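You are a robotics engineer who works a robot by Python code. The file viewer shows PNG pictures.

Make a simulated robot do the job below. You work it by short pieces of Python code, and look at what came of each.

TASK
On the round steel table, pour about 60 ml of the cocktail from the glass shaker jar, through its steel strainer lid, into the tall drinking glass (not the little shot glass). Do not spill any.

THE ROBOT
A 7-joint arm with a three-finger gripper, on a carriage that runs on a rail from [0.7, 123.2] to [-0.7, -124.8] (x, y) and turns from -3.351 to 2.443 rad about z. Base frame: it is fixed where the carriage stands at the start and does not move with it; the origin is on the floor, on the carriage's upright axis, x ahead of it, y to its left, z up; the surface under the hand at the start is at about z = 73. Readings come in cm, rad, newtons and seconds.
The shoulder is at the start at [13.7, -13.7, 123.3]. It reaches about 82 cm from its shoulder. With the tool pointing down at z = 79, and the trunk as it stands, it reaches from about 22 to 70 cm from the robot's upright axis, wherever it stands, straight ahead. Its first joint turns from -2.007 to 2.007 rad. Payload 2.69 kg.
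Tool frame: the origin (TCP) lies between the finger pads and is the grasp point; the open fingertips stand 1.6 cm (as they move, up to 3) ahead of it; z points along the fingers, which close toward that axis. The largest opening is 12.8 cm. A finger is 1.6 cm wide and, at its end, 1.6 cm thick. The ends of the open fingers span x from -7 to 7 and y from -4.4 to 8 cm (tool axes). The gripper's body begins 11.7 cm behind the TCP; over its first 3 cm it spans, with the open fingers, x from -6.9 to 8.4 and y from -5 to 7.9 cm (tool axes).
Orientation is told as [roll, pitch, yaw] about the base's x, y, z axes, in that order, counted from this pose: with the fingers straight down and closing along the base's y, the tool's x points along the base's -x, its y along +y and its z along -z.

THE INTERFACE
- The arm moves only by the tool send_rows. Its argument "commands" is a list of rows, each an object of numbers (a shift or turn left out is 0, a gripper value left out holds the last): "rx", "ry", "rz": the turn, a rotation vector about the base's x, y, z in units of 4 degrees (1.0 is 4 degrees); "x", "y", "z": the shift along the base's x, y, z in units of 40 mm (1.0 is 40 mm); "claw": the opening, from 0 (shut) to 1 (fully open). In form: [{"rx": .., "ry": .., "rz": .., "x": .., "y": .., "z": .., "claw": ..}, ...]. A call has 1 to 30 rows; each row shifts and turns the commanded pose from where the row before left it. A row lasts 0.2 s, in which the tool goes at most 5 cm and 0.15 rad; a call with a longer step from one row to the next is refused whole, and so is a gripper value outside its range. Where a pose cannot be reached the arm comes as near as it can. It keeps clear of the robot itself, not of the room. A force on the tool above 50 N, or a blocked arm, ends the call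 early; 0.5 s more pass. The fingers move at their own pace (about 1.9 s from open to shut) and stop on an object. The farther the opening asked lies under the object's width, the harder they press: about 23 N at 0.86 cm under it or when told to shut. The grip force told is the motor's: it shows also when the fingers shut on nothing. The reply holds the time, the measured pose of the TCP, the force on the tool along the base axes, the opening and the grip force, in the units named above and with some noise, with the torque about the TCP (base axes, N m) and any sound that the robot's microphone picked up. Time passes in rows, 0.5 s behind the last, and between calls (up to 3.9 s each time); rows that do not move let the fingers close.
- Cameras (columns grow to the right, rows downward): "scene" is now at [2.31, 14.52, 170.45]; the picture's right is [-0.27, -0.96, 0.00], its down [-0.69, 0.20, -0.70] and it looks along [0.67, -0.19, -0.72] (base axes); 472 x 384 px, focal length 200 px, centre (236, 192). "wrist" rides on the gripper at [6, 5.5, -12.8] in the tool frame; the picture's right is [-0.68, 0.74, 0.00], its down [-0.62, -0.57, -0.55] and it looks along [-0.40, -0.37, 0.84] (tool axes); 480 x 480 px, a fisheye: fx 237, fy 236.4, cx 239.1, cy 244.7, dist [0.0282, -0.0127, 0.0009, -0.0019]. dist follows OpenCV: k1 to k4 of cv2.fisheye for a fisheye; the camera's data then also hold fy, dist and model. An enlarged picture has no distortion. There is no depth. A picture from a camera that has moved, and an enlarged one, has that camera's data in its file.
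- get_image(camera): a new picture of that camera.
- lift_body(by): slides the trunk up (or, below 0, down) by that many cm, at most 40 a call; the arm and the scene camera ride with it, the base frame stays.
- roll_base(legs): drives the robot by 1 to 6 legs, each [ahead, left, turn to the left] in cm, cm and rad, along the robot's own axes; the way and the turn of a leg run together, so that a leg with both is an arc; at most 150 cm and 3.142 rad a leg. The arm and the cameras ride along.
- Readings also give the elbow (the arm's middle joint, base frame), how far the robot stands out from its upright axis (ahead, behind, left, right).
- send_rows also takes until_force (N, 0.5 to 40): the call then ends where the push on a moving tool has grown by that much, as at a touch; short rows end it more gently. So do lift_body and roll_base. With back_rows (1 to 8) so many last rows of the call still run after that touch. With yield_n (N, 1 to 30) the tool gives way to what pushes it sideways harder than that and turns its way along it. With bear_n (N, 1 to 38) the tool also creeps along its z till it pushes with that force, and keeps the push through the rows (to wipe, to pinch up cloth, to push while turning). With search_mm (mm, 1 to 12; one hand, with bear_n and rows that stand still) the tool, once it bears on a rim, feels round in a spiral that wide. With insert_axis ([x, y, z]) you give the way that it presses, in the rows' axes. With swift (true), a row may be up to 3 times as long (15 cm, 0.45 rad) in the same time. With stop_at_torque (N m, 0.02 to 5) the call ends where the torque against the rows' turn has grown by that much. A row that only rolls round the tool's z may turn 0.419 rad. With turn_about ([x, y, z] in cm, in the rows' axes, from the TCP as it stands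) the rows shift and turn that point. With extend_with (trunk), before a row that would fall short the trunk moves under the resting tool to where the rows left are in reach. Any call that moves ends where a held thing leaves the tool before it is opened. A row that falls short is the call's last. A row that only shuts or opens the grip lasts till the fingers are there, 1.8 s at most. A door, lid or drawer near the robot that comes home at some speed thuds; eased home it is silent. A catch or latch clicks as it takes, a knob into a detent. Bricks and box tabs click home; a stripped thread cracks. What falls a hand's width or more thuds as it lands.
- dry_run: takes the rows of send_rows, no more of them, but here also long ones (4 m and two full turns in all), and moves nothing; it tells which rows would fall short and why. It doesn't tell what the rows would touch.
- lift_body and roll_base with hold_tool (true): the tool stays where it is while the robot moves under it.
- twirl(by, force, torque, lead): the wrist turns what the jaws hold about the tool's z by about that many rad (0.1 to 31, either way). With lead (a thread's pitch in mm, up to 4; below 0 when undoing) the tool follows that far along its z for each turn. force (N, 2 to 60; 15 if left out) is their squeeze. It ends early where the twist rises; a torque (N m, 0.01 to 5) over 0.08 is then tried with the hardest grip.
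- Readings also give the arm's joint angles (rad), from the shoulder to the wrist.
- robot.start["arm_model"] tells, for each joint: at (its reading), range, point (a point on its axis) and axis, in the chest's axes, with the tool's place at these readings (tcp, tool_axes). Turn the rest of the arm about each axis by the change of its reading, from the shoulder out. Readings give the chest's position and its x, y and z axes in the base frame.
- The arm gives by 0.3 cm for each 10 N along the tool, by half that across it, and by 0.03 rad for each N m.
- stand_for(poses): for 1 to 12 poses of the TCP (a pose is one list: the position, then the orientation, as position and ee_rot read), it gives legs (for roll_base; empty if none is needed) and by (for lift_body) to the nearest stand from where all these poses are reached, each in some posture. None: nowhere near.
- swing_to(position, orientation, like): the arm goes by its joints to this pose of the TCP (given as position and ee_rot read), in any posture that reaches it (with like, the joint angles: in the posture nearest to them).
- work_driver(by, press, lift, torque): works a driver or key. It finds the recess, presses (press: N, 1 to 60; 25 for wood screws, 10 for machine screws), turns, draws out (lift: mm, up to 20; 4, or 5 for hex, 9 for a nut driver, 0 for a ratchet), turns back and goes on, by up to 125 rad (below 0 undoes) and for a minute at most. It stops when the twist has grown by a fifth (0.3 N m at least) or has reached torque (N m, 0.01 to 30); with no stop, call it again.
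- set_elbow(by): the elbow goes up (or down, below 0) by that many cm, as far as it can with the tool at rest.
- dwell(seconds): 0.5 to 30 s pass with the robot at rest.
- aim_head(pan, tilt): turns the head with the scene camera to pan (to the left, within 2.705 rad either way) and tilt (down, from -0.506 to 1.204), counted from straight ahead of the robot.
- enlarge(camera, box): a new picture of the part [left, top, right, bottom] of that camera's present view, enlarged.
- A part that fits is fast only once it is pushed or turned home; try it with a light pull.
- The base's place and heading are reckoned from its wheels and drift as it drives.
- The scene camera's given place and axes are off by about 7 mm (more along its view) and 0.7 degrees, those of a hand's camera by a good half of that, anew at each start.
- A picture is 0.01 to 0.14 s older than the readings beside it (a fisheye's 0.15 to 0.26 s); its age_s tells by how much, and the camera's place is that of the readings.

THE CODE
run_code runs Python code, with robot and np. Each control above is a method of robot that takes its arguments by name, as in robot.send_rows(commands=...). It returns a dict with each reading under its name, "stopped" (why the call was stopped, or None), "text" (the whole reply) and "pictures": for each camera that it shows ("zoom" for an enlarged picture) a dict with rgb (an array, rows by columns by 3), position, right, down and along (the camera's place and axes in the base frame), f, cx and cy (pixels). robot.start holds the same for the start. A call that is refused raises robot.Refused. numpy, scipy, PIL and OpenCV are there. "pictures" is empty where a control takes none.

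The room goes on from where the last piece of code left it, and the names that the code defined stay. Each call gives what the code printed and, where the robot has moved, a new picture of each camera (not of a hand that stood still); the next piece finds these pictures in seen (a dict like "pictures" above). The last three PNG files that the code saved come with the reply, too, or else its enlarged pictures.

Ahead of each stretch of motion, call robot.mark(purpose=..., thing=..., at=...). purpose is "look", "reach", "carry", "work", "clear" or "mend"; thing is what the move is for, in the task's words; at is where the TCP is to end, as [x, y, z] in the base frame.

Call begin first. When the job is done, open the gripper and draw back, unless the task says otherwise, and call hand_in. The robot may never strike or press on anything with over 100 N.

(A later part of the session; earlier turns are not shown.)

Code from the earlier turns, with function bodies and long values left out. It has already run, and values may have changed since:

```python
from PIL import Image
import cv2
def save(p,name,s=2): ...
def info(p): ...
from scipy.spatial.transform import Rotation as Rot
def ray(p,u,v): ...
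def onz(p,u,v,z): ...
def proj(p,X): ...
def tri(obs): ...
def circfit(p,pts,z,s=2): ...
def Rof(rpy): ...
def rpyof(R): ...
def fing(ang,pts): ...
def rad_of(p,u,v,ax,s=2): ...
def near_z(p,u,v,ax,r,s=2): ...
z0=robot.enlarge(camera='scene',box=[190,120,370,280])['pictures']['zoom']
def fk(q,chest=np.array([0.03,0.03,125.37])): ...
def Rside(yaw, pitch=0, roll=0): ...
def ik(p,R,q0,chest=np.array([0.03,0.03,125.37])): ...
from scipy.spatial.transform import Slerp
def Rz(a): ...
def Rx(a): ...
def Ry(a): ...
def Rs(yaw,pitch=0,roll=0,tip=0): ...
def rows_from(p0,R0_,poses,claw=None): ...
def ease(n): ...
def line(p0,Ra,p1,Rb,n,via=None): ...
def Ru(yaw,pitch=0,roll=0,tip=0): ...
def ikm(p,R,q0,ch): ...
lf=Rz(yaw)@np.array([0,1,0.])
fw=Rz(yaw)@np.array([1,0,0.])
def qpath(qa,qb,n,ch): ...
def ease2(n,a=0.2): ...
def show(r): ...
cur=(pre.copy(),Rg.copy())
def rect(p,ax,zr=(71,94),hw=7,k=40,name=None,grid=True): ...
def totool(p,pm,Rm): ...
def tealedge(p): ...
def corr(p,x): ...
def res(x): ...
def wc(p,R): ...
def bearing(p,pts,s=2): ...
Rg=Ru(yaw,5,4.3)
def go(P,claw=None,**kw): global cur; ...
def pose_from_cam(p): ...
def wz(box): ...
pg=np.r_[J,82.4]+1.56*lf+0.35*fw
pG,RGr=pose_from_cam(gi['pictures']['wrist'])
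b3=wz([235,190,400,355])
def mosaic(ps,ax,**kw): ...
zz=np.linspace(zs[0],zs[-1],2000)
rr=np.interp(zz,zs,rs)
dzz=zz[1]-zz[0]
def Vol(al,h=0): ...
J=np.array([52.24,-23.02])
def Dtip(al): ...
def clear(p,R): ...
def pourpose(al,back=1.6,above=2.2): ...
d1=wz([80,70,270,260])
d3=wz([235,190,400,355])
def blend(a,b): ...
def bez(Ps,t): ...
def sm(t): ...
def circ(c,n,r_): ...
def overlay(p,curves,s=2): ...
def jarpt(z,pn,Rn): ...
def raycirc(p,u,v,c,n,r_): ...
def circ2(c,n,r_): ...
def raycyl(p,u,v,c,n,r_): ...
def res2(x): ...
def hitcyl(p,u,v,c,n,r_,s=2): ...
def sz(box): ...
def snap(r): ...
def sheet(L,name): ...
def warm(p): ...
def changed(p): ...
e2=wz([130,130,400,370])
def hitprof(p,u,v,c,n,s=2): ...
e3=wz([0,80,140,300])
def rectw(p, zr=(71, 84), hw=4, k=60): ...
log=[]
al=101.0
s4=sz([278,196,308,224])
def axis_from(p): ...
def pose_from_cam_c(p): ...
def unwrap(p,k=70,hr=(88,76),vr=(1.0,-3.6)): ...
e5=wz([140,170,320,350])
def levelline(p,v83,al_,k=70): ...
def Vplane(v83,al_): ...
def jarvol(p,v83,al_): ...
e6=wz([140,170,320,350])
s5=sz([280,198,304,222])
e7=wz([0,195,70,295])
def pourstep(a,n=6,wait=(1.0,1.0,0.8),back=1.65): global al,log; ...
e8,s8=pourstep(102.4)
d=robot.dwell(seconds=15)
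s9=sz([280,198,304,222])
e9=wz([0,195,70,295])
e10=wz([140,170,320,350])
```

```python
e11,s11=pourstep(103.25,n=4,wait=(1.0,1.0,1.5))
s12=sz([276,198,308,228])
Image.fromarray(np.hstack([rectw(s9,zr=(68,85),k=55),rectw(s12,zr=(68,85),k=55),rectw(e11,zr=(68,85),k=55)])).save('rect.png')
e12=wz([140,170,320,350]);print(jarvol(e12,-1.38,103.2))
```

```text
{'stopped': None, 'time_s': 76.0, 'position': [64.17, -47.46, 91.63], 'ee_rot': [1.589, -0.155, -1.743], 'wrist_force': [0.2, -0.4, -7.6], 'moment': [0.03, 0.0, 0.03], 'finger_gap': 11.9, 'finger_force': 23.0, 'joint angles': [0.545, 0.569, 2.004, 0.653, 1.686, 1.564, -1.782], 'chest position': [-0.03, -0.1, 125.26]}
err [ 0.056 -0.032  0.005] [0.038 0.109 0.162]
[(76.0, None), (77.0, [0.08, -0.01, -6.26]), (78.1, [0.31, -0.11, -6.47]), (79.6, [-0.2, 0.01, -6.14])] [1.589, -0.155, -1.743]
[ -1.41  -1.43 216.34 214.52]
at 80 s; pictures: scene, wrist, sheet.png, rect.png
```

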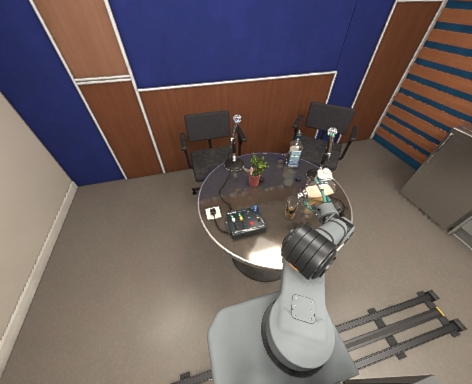

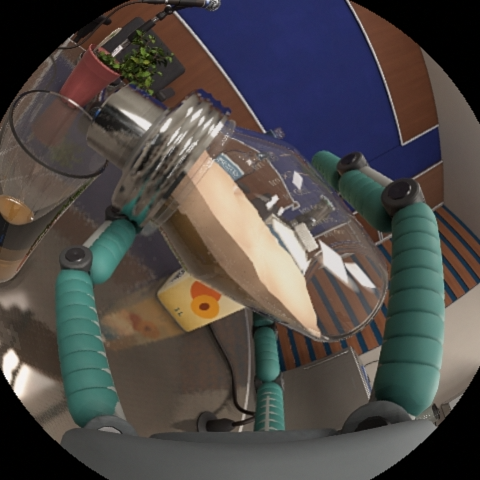

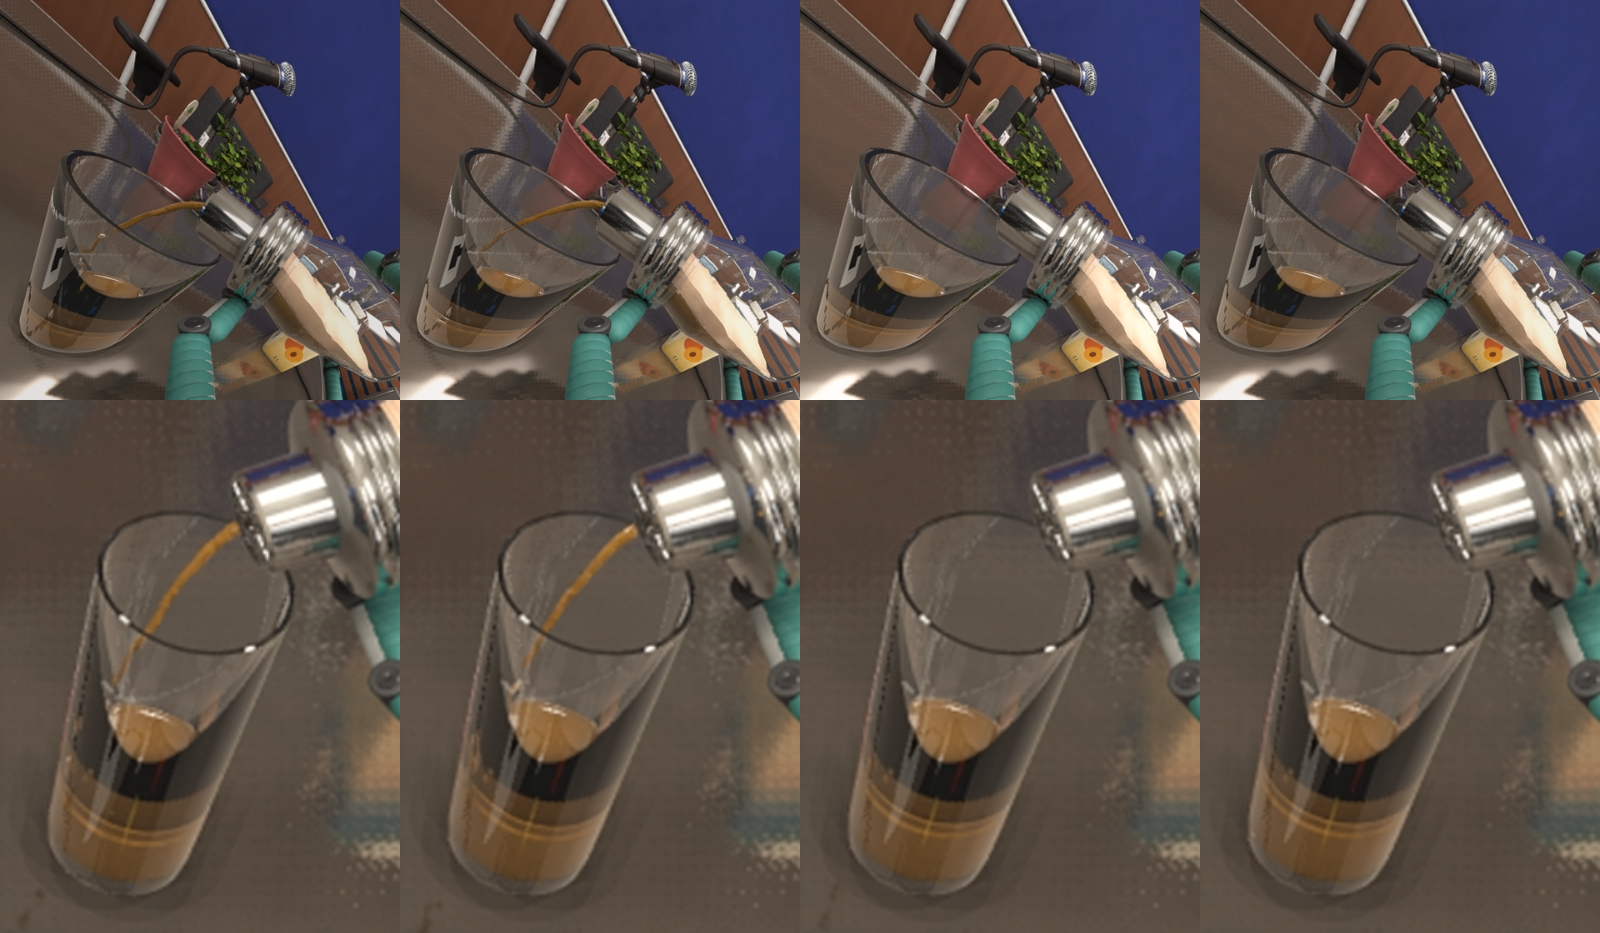

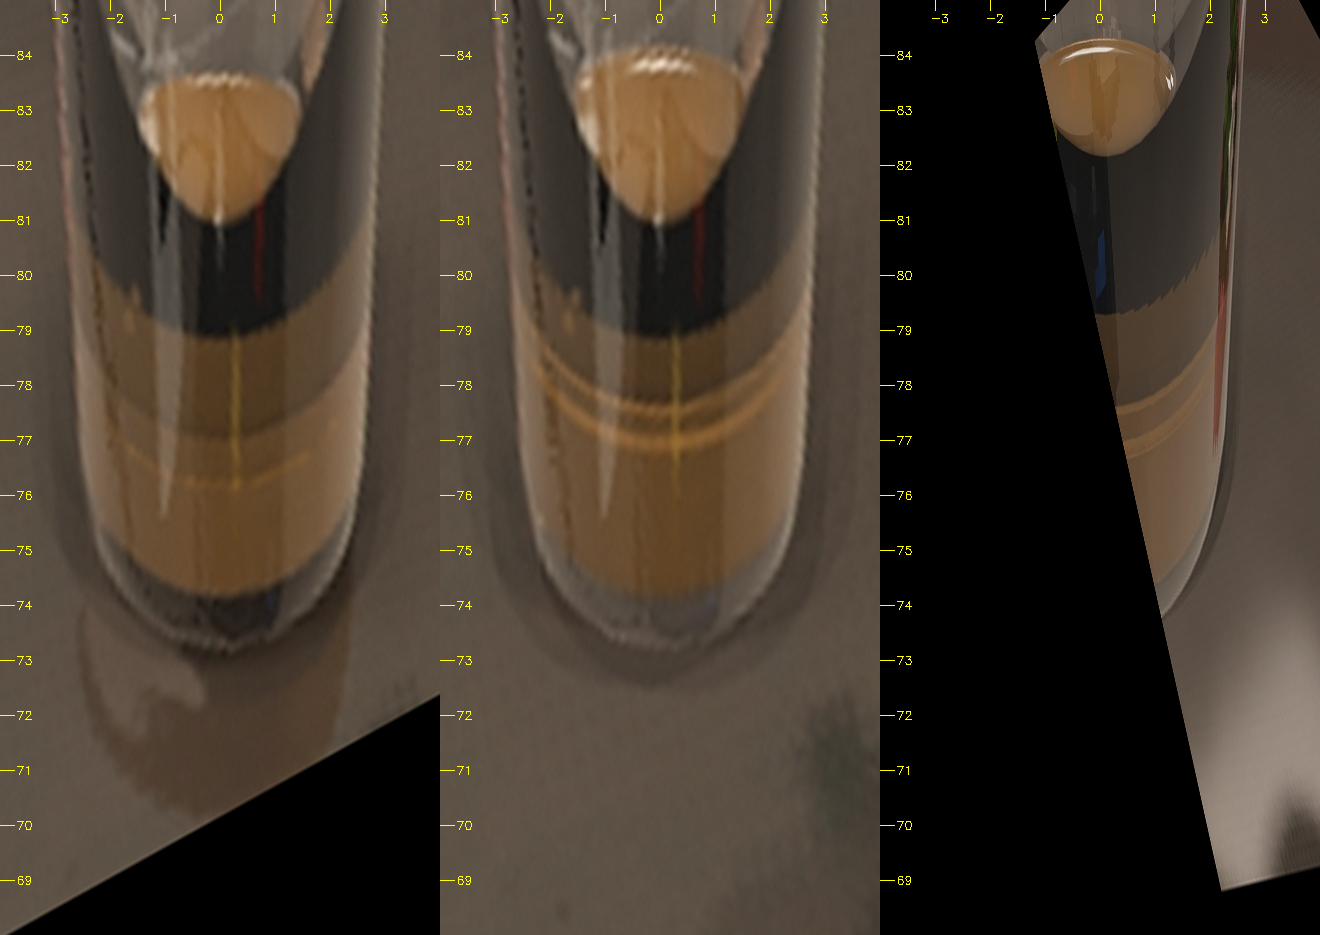

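```python
e13,s13=pourstep(103.5,n=2,wait=(0.7,1.0,3.0))
s14=sz([276,198,308,228])
Image.fromarray(np.hstack([rectw(s12,zr=(68,85),k=55),rectw(s14,zr=(68,85),k=55),rectw(e13,zr=(68,85),k=55)])).save('rect.png')
e14=wz([140,170,320,350]);print(jarvol(e14,-1.43,103.45))
```

```text
{'stopped': None, 'time_s': 80.5, 'position': [64.09, -47.39, 91.68], 'ee_rot': [1.59, -0.16, -1.741], 'wrist_force': [-0.1, 0.6, -7.0], 'moment': [0.01, -0.06, 0.0], 'finger_gap': 11.9, 'finger_force': 23.5, 'joint angles': [0.534, 0.583, 1.998, 0.663, 1.681, 1.567, -1.796], 'chest position': [-0.03, -0.1, 125.26]}
err [-0.025  0.027  0.011] [-0.005  0.082  0.286]
[(80.5, None), (81.2, [-0.19, -0.07, -6.24]), (82.3, [-0.08, 0.23, -6.01]), (85.3, [0.1, -0.06, -6.32])] [1.59, -0.16, -1.741]
[ -1.47  -1.49 209.44 205.86]
at 85 s; pictures: scene, wrist, sheet.png, rect.png
```

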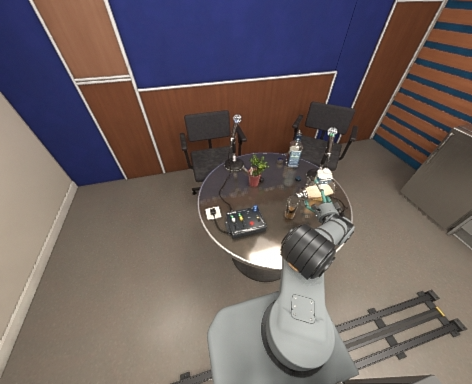

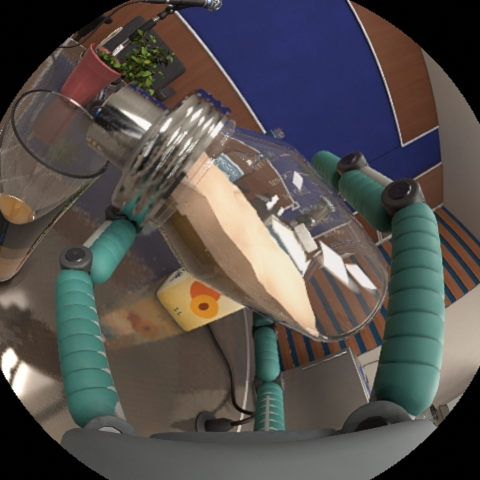

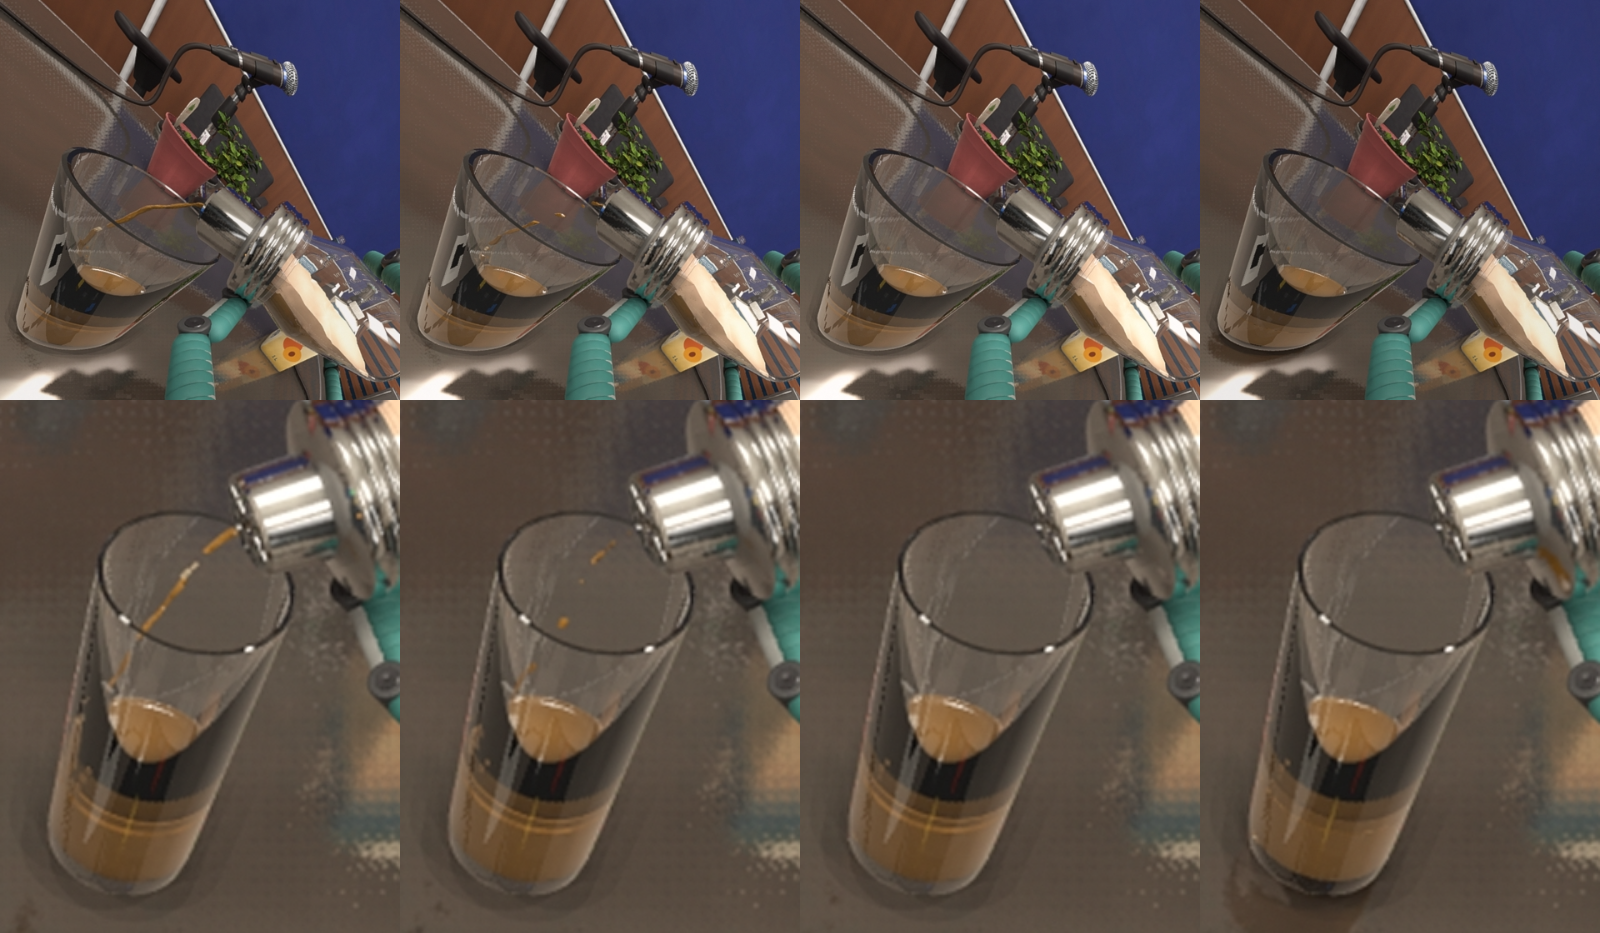

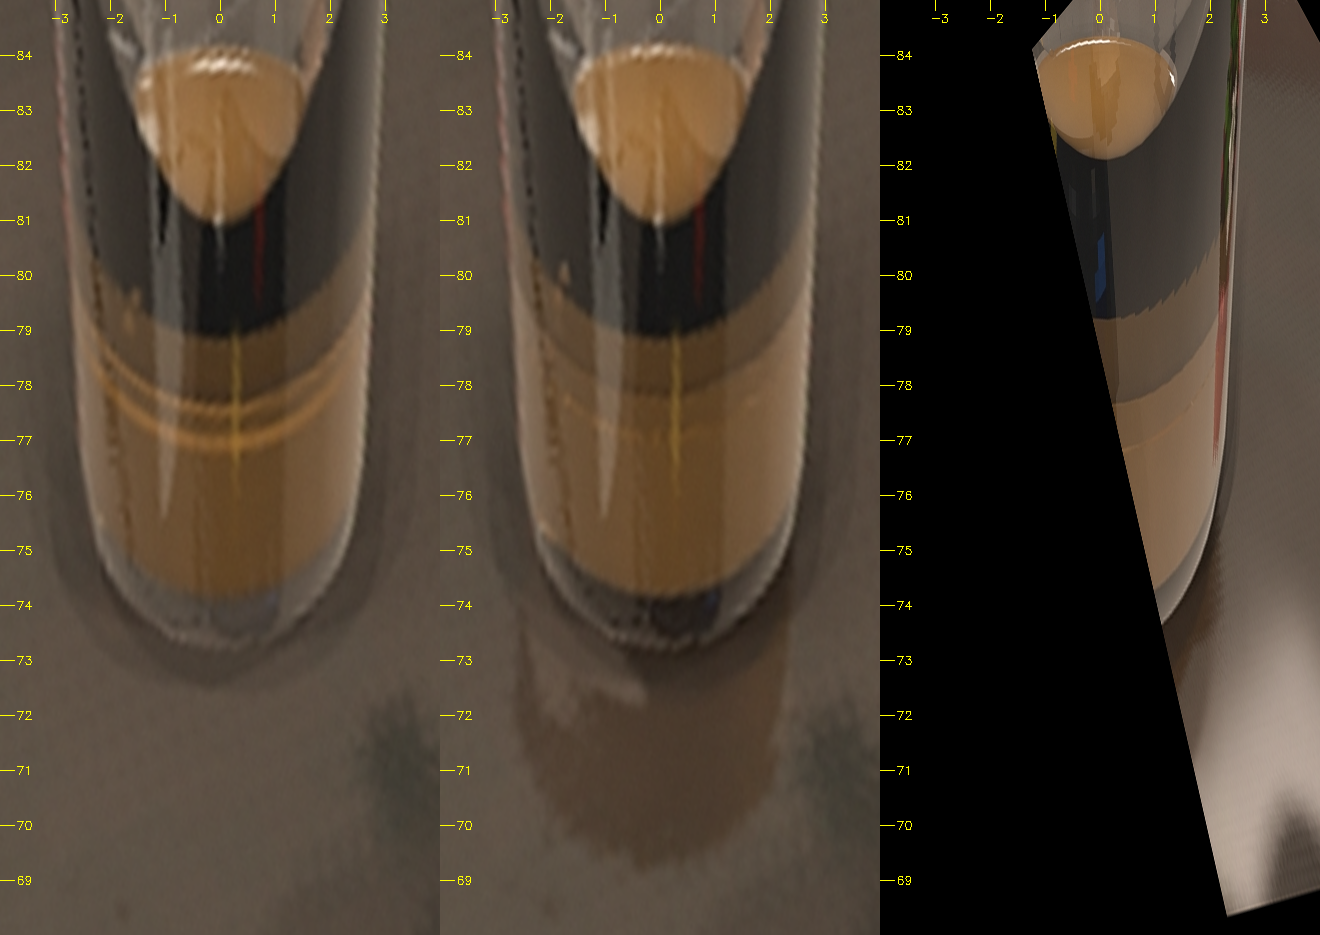

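```python
dense=[]
for a in np.linspace(103.5,72,60):
    dense.append(pourpose(a,np.interp(a,[72,85,95,103.5],[3.3,2.0,1.7,1.65]),np.interp(a,[72,85,95,103.5],[3.3,2.5,1.7,1.15])))
pe2=dense[-1][0];pd=pg+np.array([0,0,1.2])
ctrl=[pe2,pe2+np.array([-2,-3,-0.8]),[50,-53,88],[52,-27,89],pd+np.array([0,0,2.5]),pd]
for t in np.linspace(0,1,140)[1:]:
    dense.append((bez(ctrl,t),Dtip(72*(1-min(t/0.75,1))**1.6)@Rg))
sl=np.r_[0,np.cumsum([np.hypot(np.linalg.norm(b[0]-a[0]),22*Rot.from_matrix(b[1]@a[1].T).magnitude()) for a,b in zip(dense[:-1],dense[1:])])]
rot=Slerp(sl,Rot.from_matrix([d_[1] for d_ in dense]));pos=np.array([d_[0] for d_ in dense])
P=[(np.array([np.interp(u,sl,pos[:,i]) for i in range(3)]),rot(min(u,sl[-1])).as_matrix()) for u in ease2(30,0.2)*sl[-1]]
for p,R in P: print(p,round(np.degrees(Rot.from_matrix(R@Rg.T).magnitude())),clear(p,R))
rows=rows_from(*cur,P,0.8)
print(max(np.linalg.norm([r['rx'],r['ry'],r['rz']])*4*np.pi/180 for r in rows),max(np.linalg.norm([r['x'],r['y'],r['z']])*4 for r in rows))
dr=robot.dry_run(commands=rows)['text'];print(dr)
if min(clear(*p)[0] for p in P)>0.6 and dr.startswith('every'):
    robot.mark(purpose='carry',thing='glass shaker jar',at=[float(v) for v in pg])
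    r=go(P,0.8)
```

```text
[ 64.112 -47.444  91.61 ] 103 (1.03, 3.2, 12.2)
[ 64.106 -47.52   91.43 ] 101 (1.13, 3.1, 12.2)
[ 64.096 -47.629  91.126] 99 (1.19, 3.0, 12.2)
[ 64.086 -47.745  90.694] 95 (1.05, 2.9, 12.3)
[ 64.069 -47.945  90.202] 90 (0.95, 2.8, 11.4)
[ 64.051 -48.145  89.585] 84 (0.85, 2.7, 10.2)
[ 64.01  -48.616  88.837] 78 (1.08, 2.6, 8.9)
[ 63.945 -48.993  88.15 ] 71 (1.31, 2.5, 7.8)
[ 63.34  -49.563  88.009] 65 (1.96, 3.0, 7.2)
[ 62.469 -49.965  87.913] 59 (2.78, 3.8, 6.8)
[ 61.41  -50.111  87.856] 53 (3.69, 4.8, 6.5)
[ 60.235 -49.931  87.832] 47 (4.49, 6.1, 6.3)
[ 59.022 -49.379  87.833] 41 (4.82, 7.4, 6.0)
[ 57.84  -48.449  87.85 ] 36 (5.08, 8.9, 5.7)
[ 56.748 -47.17   87.871] 31 (5.29, 10.6, 5.4)
[ 55.779 -45.601  87.886] 26 (5.5, 12.3, 5.3)
[ 54.948 -43.801  87.887] 22 (5.75, 14.1, 5.2)
[ 54.253 -41.826  87.867] 18 (5.32, 16.0, 5.1)
[ 53.689 -39.719  87.818] 14 (4.85, 18.0, 5.1)
[ 53.243 -37.512  87.735] 11 (4.56, 20.0, 5.0)
[ 52.906 -35.228  87.609] 8 (4.57, 21.9, 4.9)
[ 52.67  -32.883  87.429] 5 (4.83, 23.7, 4.8)
[ 52.528 -30.485  87.178] 3 (5.35, 25.5, 4.7)
[ 52.477 -28.037  86.823] 1 (6.25, 27.4, 4.4)
[ 52.511 -25.746  86.351] 0 (7.34, 29.1, 4.0)
[ 52.598 -23.897  85.786] 0 (8.35, 30.6, 3.4)
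[ 52.701 -22.55   85.128] 0 (8.88, 31.6, 2.7)
[ 52.782 -21.766  84.406] 0 (9.25, 32.2, 2.0)
[ 52.812 -21.524  83.814] 0 (9.38, 32.4, 1.4)
[ 52.815 -21.506  83.6  ] 0 (9.4, 32.4, 1.2)
0.11136791460532257 2.474225574140569
every row is in reach
{'stopped': None, 'time_s': 91.7, 'position': [52.85, -21.6, 83.68], 'ee_rot': [-0.682, 1.454, 2.369], 'wrist_force': [0.1, -0.2, -7.0], 'moment': [0.09, -0.04, 0.02], 'finger_gap': 11.9, 'finger_force': 23.2, 'joint angles': [0.777, 0.03, 2.136, 1.646, 1.325, 2.56, -1.396], 'chest position': [-0.05, -0.07, 125.31]}
err [ 0.035 -0.094  0.08 ] [-0.053  0.196  0.007]
at 92 s; pictures: scene, wrist
```

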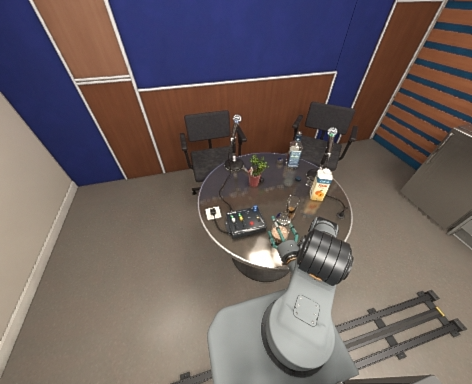

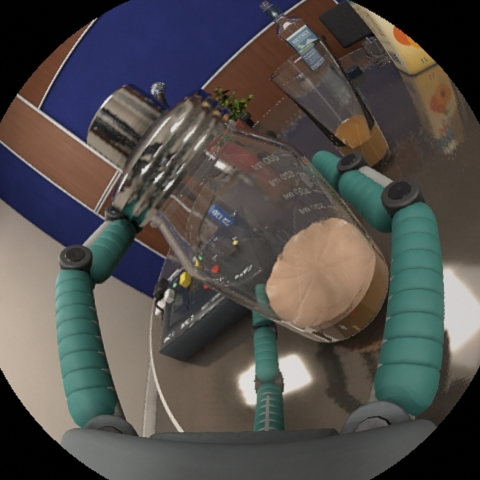

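```python
h3=wz([235,190,400,355]);h4=wz([300,85,400,185]);h1=wz([80,70,270,260])
def intool(p):  # the picture as if the hand stood at the grip pose
    pn,Rn=pose_from_cam_c(p);q=dict(p);D=RGr@Rn.T;q['position']=pG+D@(p['position']-pn)
    for k in('right','down','along'):q[k]=D@p[k]
    return q
v=J-b3['position'][:2];v/=np.linalg.norm(v)
A_=rect(intool(d3),J-4.35*v,zr=(72,82),hw=3,k=80);B_=rect(intool(h3),J-4.35*v,zr=(72,82),hw=3,k=80)
C_=rectw(h4,zr=(72,82),hw=4,k=80)
Image.fromarray(np.hstack([A_,B_,C_])).save('rect.png');save(h4,'h4.png')
Image.fromarray(np.hstack([blend(d1,h1),blend(d3,h3)])).save('cmp.png')
```

```text
at 92 s; pictures: rect.png, h4.png, cmp.png
```

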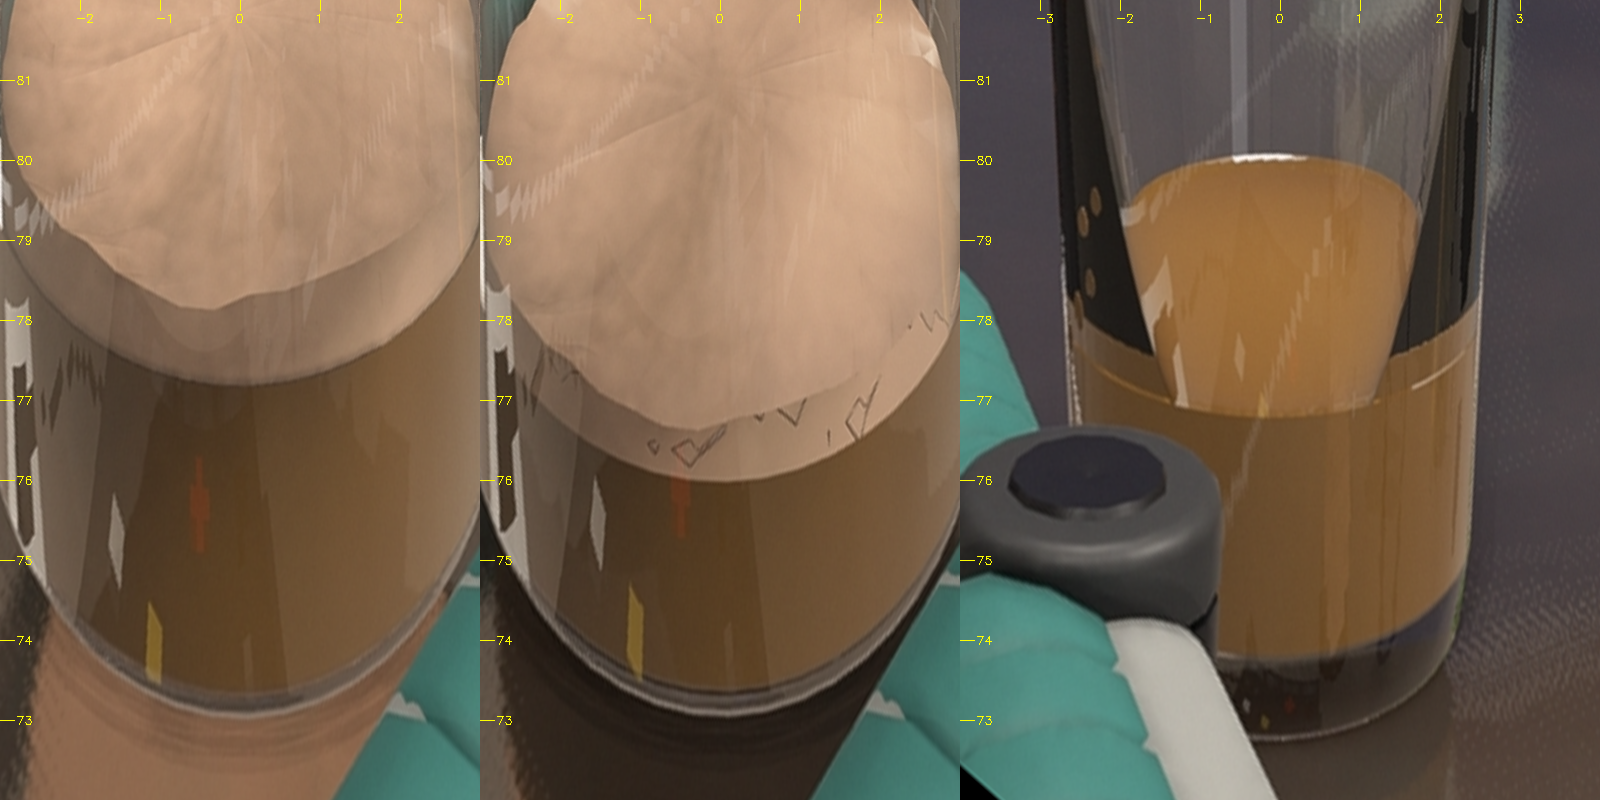

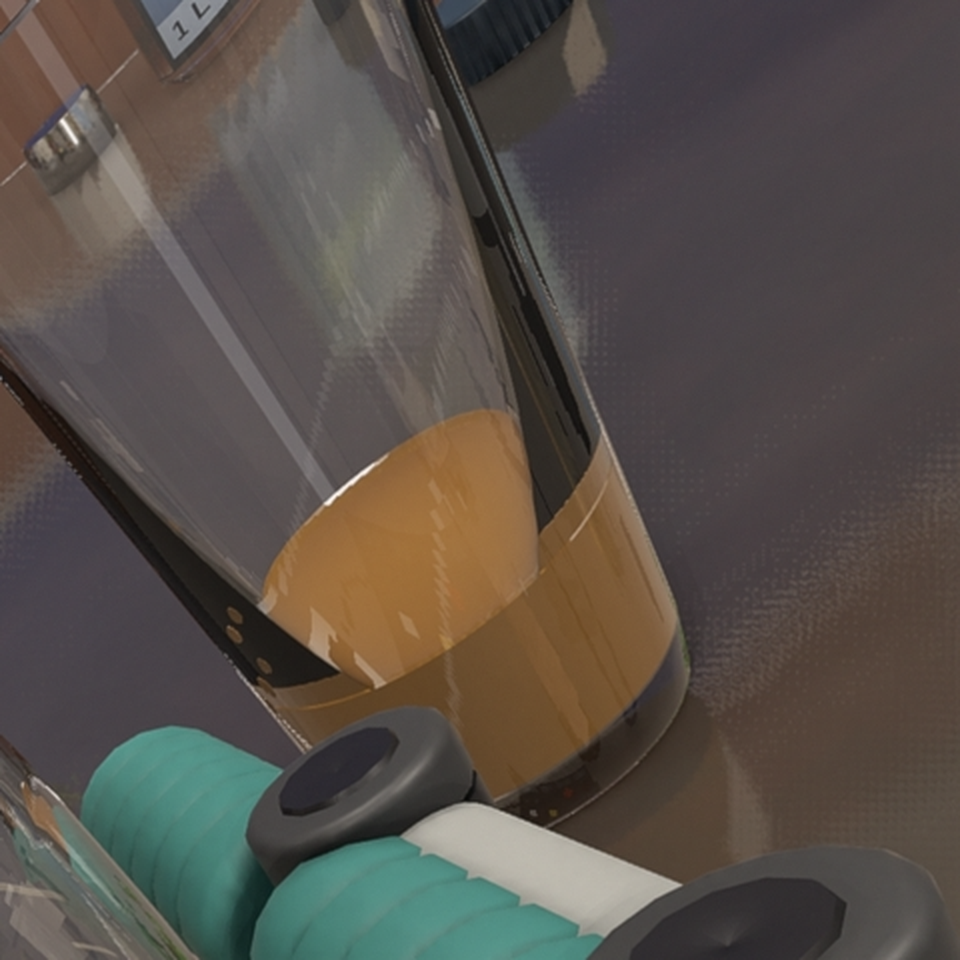

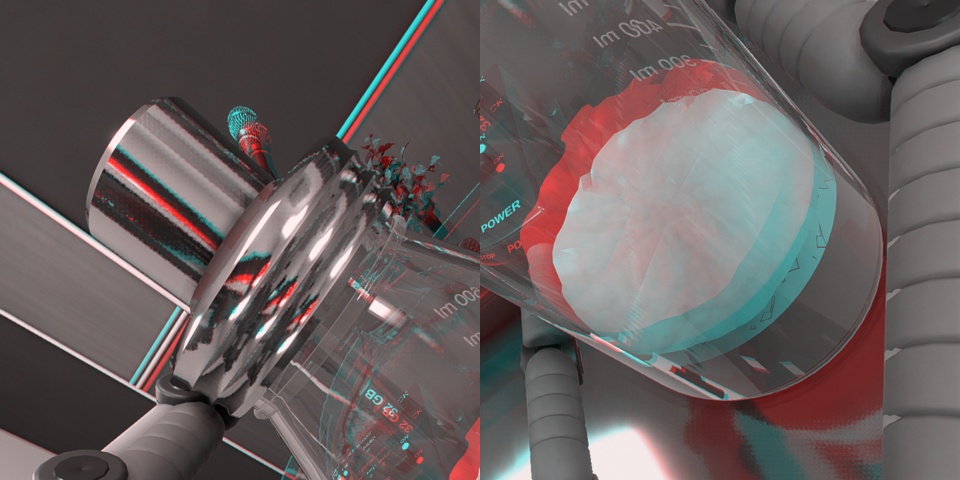

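```python
P=[(pd+np.array([0,0,-dz_]),Rg) for dz_ in (0.35,0.7,0.9,1.05,1.2,1.3,1.4,1.5,1.6)]
r=robot.send_rows(commands=rows_from(*cur,P,0.8),until_force=5.0);print(r['text'])
```

```text
time_s: 93.7
position: [52.75, -21.52, 82.5]
ee_rot: [-0.702, 1.455, 2.348]
wrist_force: [0.0, 0.0, -5.5]
moment: [0.11, 0.01, 0.03]
finger_gap: 11.9
finger_force: 23.1
joint angles: [0.784, 0.014, 2.176, 1.574, 1.372, 2.519, -1.335]
elbow: [32.19, -26.72, 105.92]
joints allow a turn about the tool's z of: [4.363, -1.745]
trunk travel left (down, up): [-87.0, 12.0]
robot x, y, heading: [-0.04, 0.11, 0.0]
stands out: [55.6, 21.8, 144.3, 145.8]
chest position: [-0.06, -0.06, 125.31]
chest axes: [[1.0, 0.0, -0.0003], [0.0, 1.0, 0.0002], [0.0003, -0.0002, 1.0]]
head pan, tilt: [-0.276, 0.799]
stopped in row 8: the force on the tool changed by as much as was asked; the commanded pose now lies on the row's line, as far along as the tool got
at 94 s; pictures: scene, wrist
```

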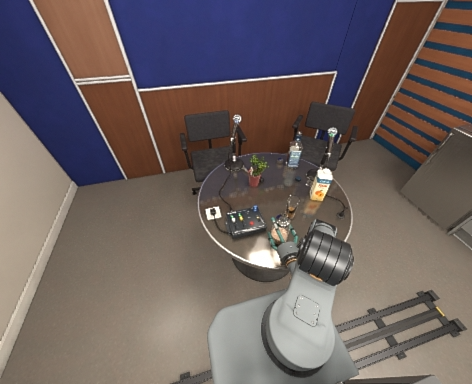

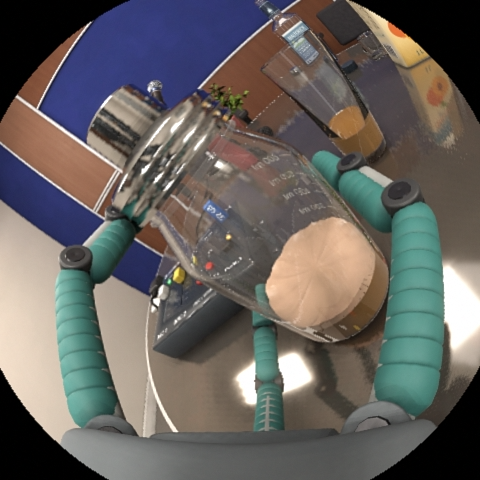

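```python
cur=(np.array([pd[0],pd[1],82.45]),Rg.copy())
p0=cur[0]+np.array([0,0,-0.12])
r=go([(p0,Rg)]*3,0.8);print(r.get('mean force'))
if r['mean force'][2]>-4.5:
    pb=p0-12.5*fw+np.array([0,0,3.0])+0.06*lf
    P=[(p0,Rg)]*3+[(bez([p0,p0-4*fw+0.08*lf,p0-10*fw+0.08*lf,pb],t),Rg) for t in ease2(11,0.3)]
    dr=robot.dry_run(commands=rows_from(*cur,P,1.0))['text'];print(dr)
    if dr.startswith('every'):
        robot.mark(purpose='clear',thing='glass shaker jar',at=[float(v) for v in pb])
        r=go(P,1.0)
```

```text
{'stopped': None, 'time_s': 94.3, 'position': [52.72, -21.53, 82.49], 'ee_rot': [-0.717, 1.455, 2.333], 'wrist_force': [0.2, 0.2, -0.8], 'moment': [0.17, 0.0, -0.02], 'finger_gap': 11.9, 'finger_force': 23.0, 'joint angles': [0.785, 0.014, 2.176, 1.573, 1.374, 2.517, -1.332], 'chest position': [-0.08, -0.05, 125.32]}
err [-0.095 -0.024  0.16 ] [ 0.07  -0.01  -0.063]
[0.26, -0.22, -1.13]
every row is in reach
{'stopped': None, 'time_s': 98.2, 'position': [40.33, -20.47, 85.35], 'ee_rot': [-0.695, 1.454, 2.355], 'wrist_force': [0.0, -1.0, 0.0], 'moment': [0.01, 0.0, -0.01], 'finger_gap': 12.78, 'finger_force': 0.0, 'joint angles': [1.215, 0.044, 2.25, 1.826, 1.038, 2.316, -1.651], 'chest position': [-0.04, -0.1, 125.42]}
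err [-0.037 -0.113  0.02 ] [ 0.009  0.135 -0.055]
at 98 s; pictures: scene, wrist
```

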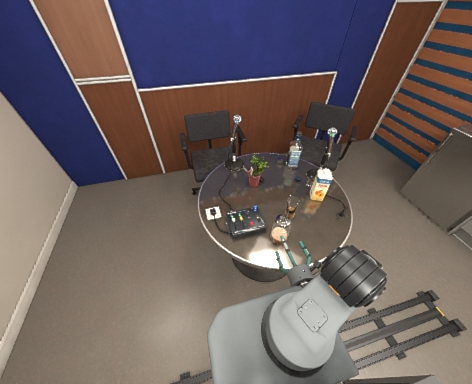

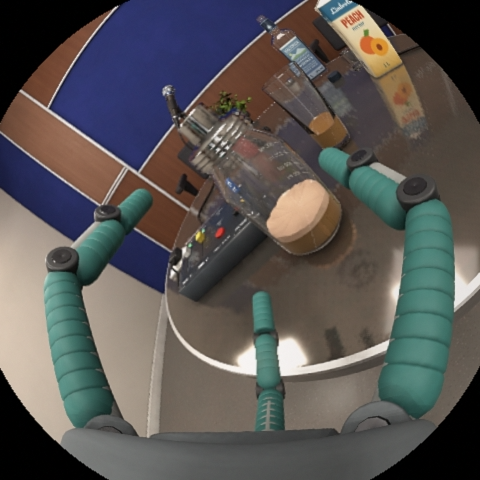

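```python
zE=robot.enlarge(camera='scene',box=[190,120,370,280])['pictures']['zoom']
Image.fromarray(np.hstack([z0['rgb'],zE['rgb'],blend(z0,zE)])).save('cmp.png')
save(robot.enlarge(camera='scene',box=[258,180,330,250])['pictures']['zoom'],'end.png')
save(wz([180,50,420,290]),'endw.png')
```

```text
at 98 s; pictures: cmp.png, end.png, endw.png
```

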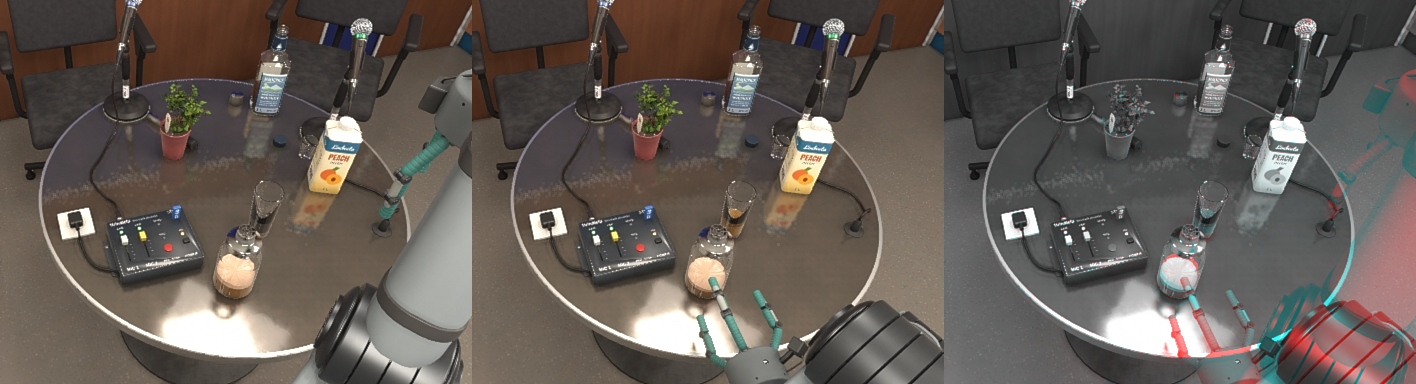

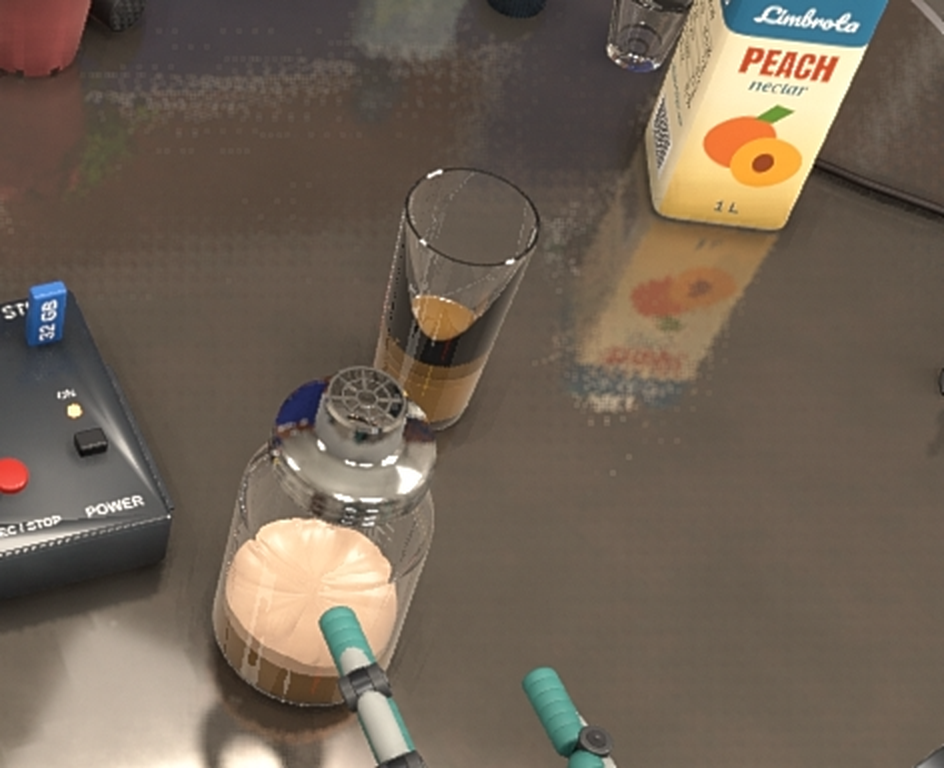

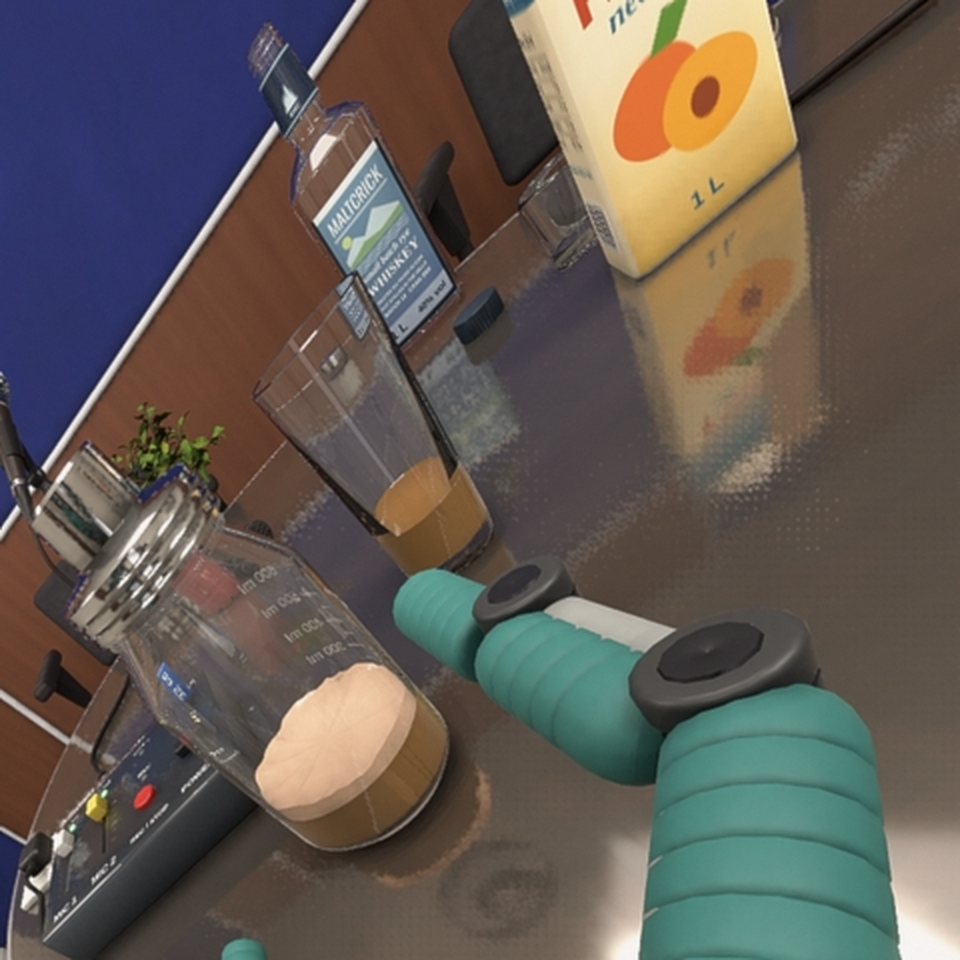

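Request:
hand_in()

```text
Handed in.
```

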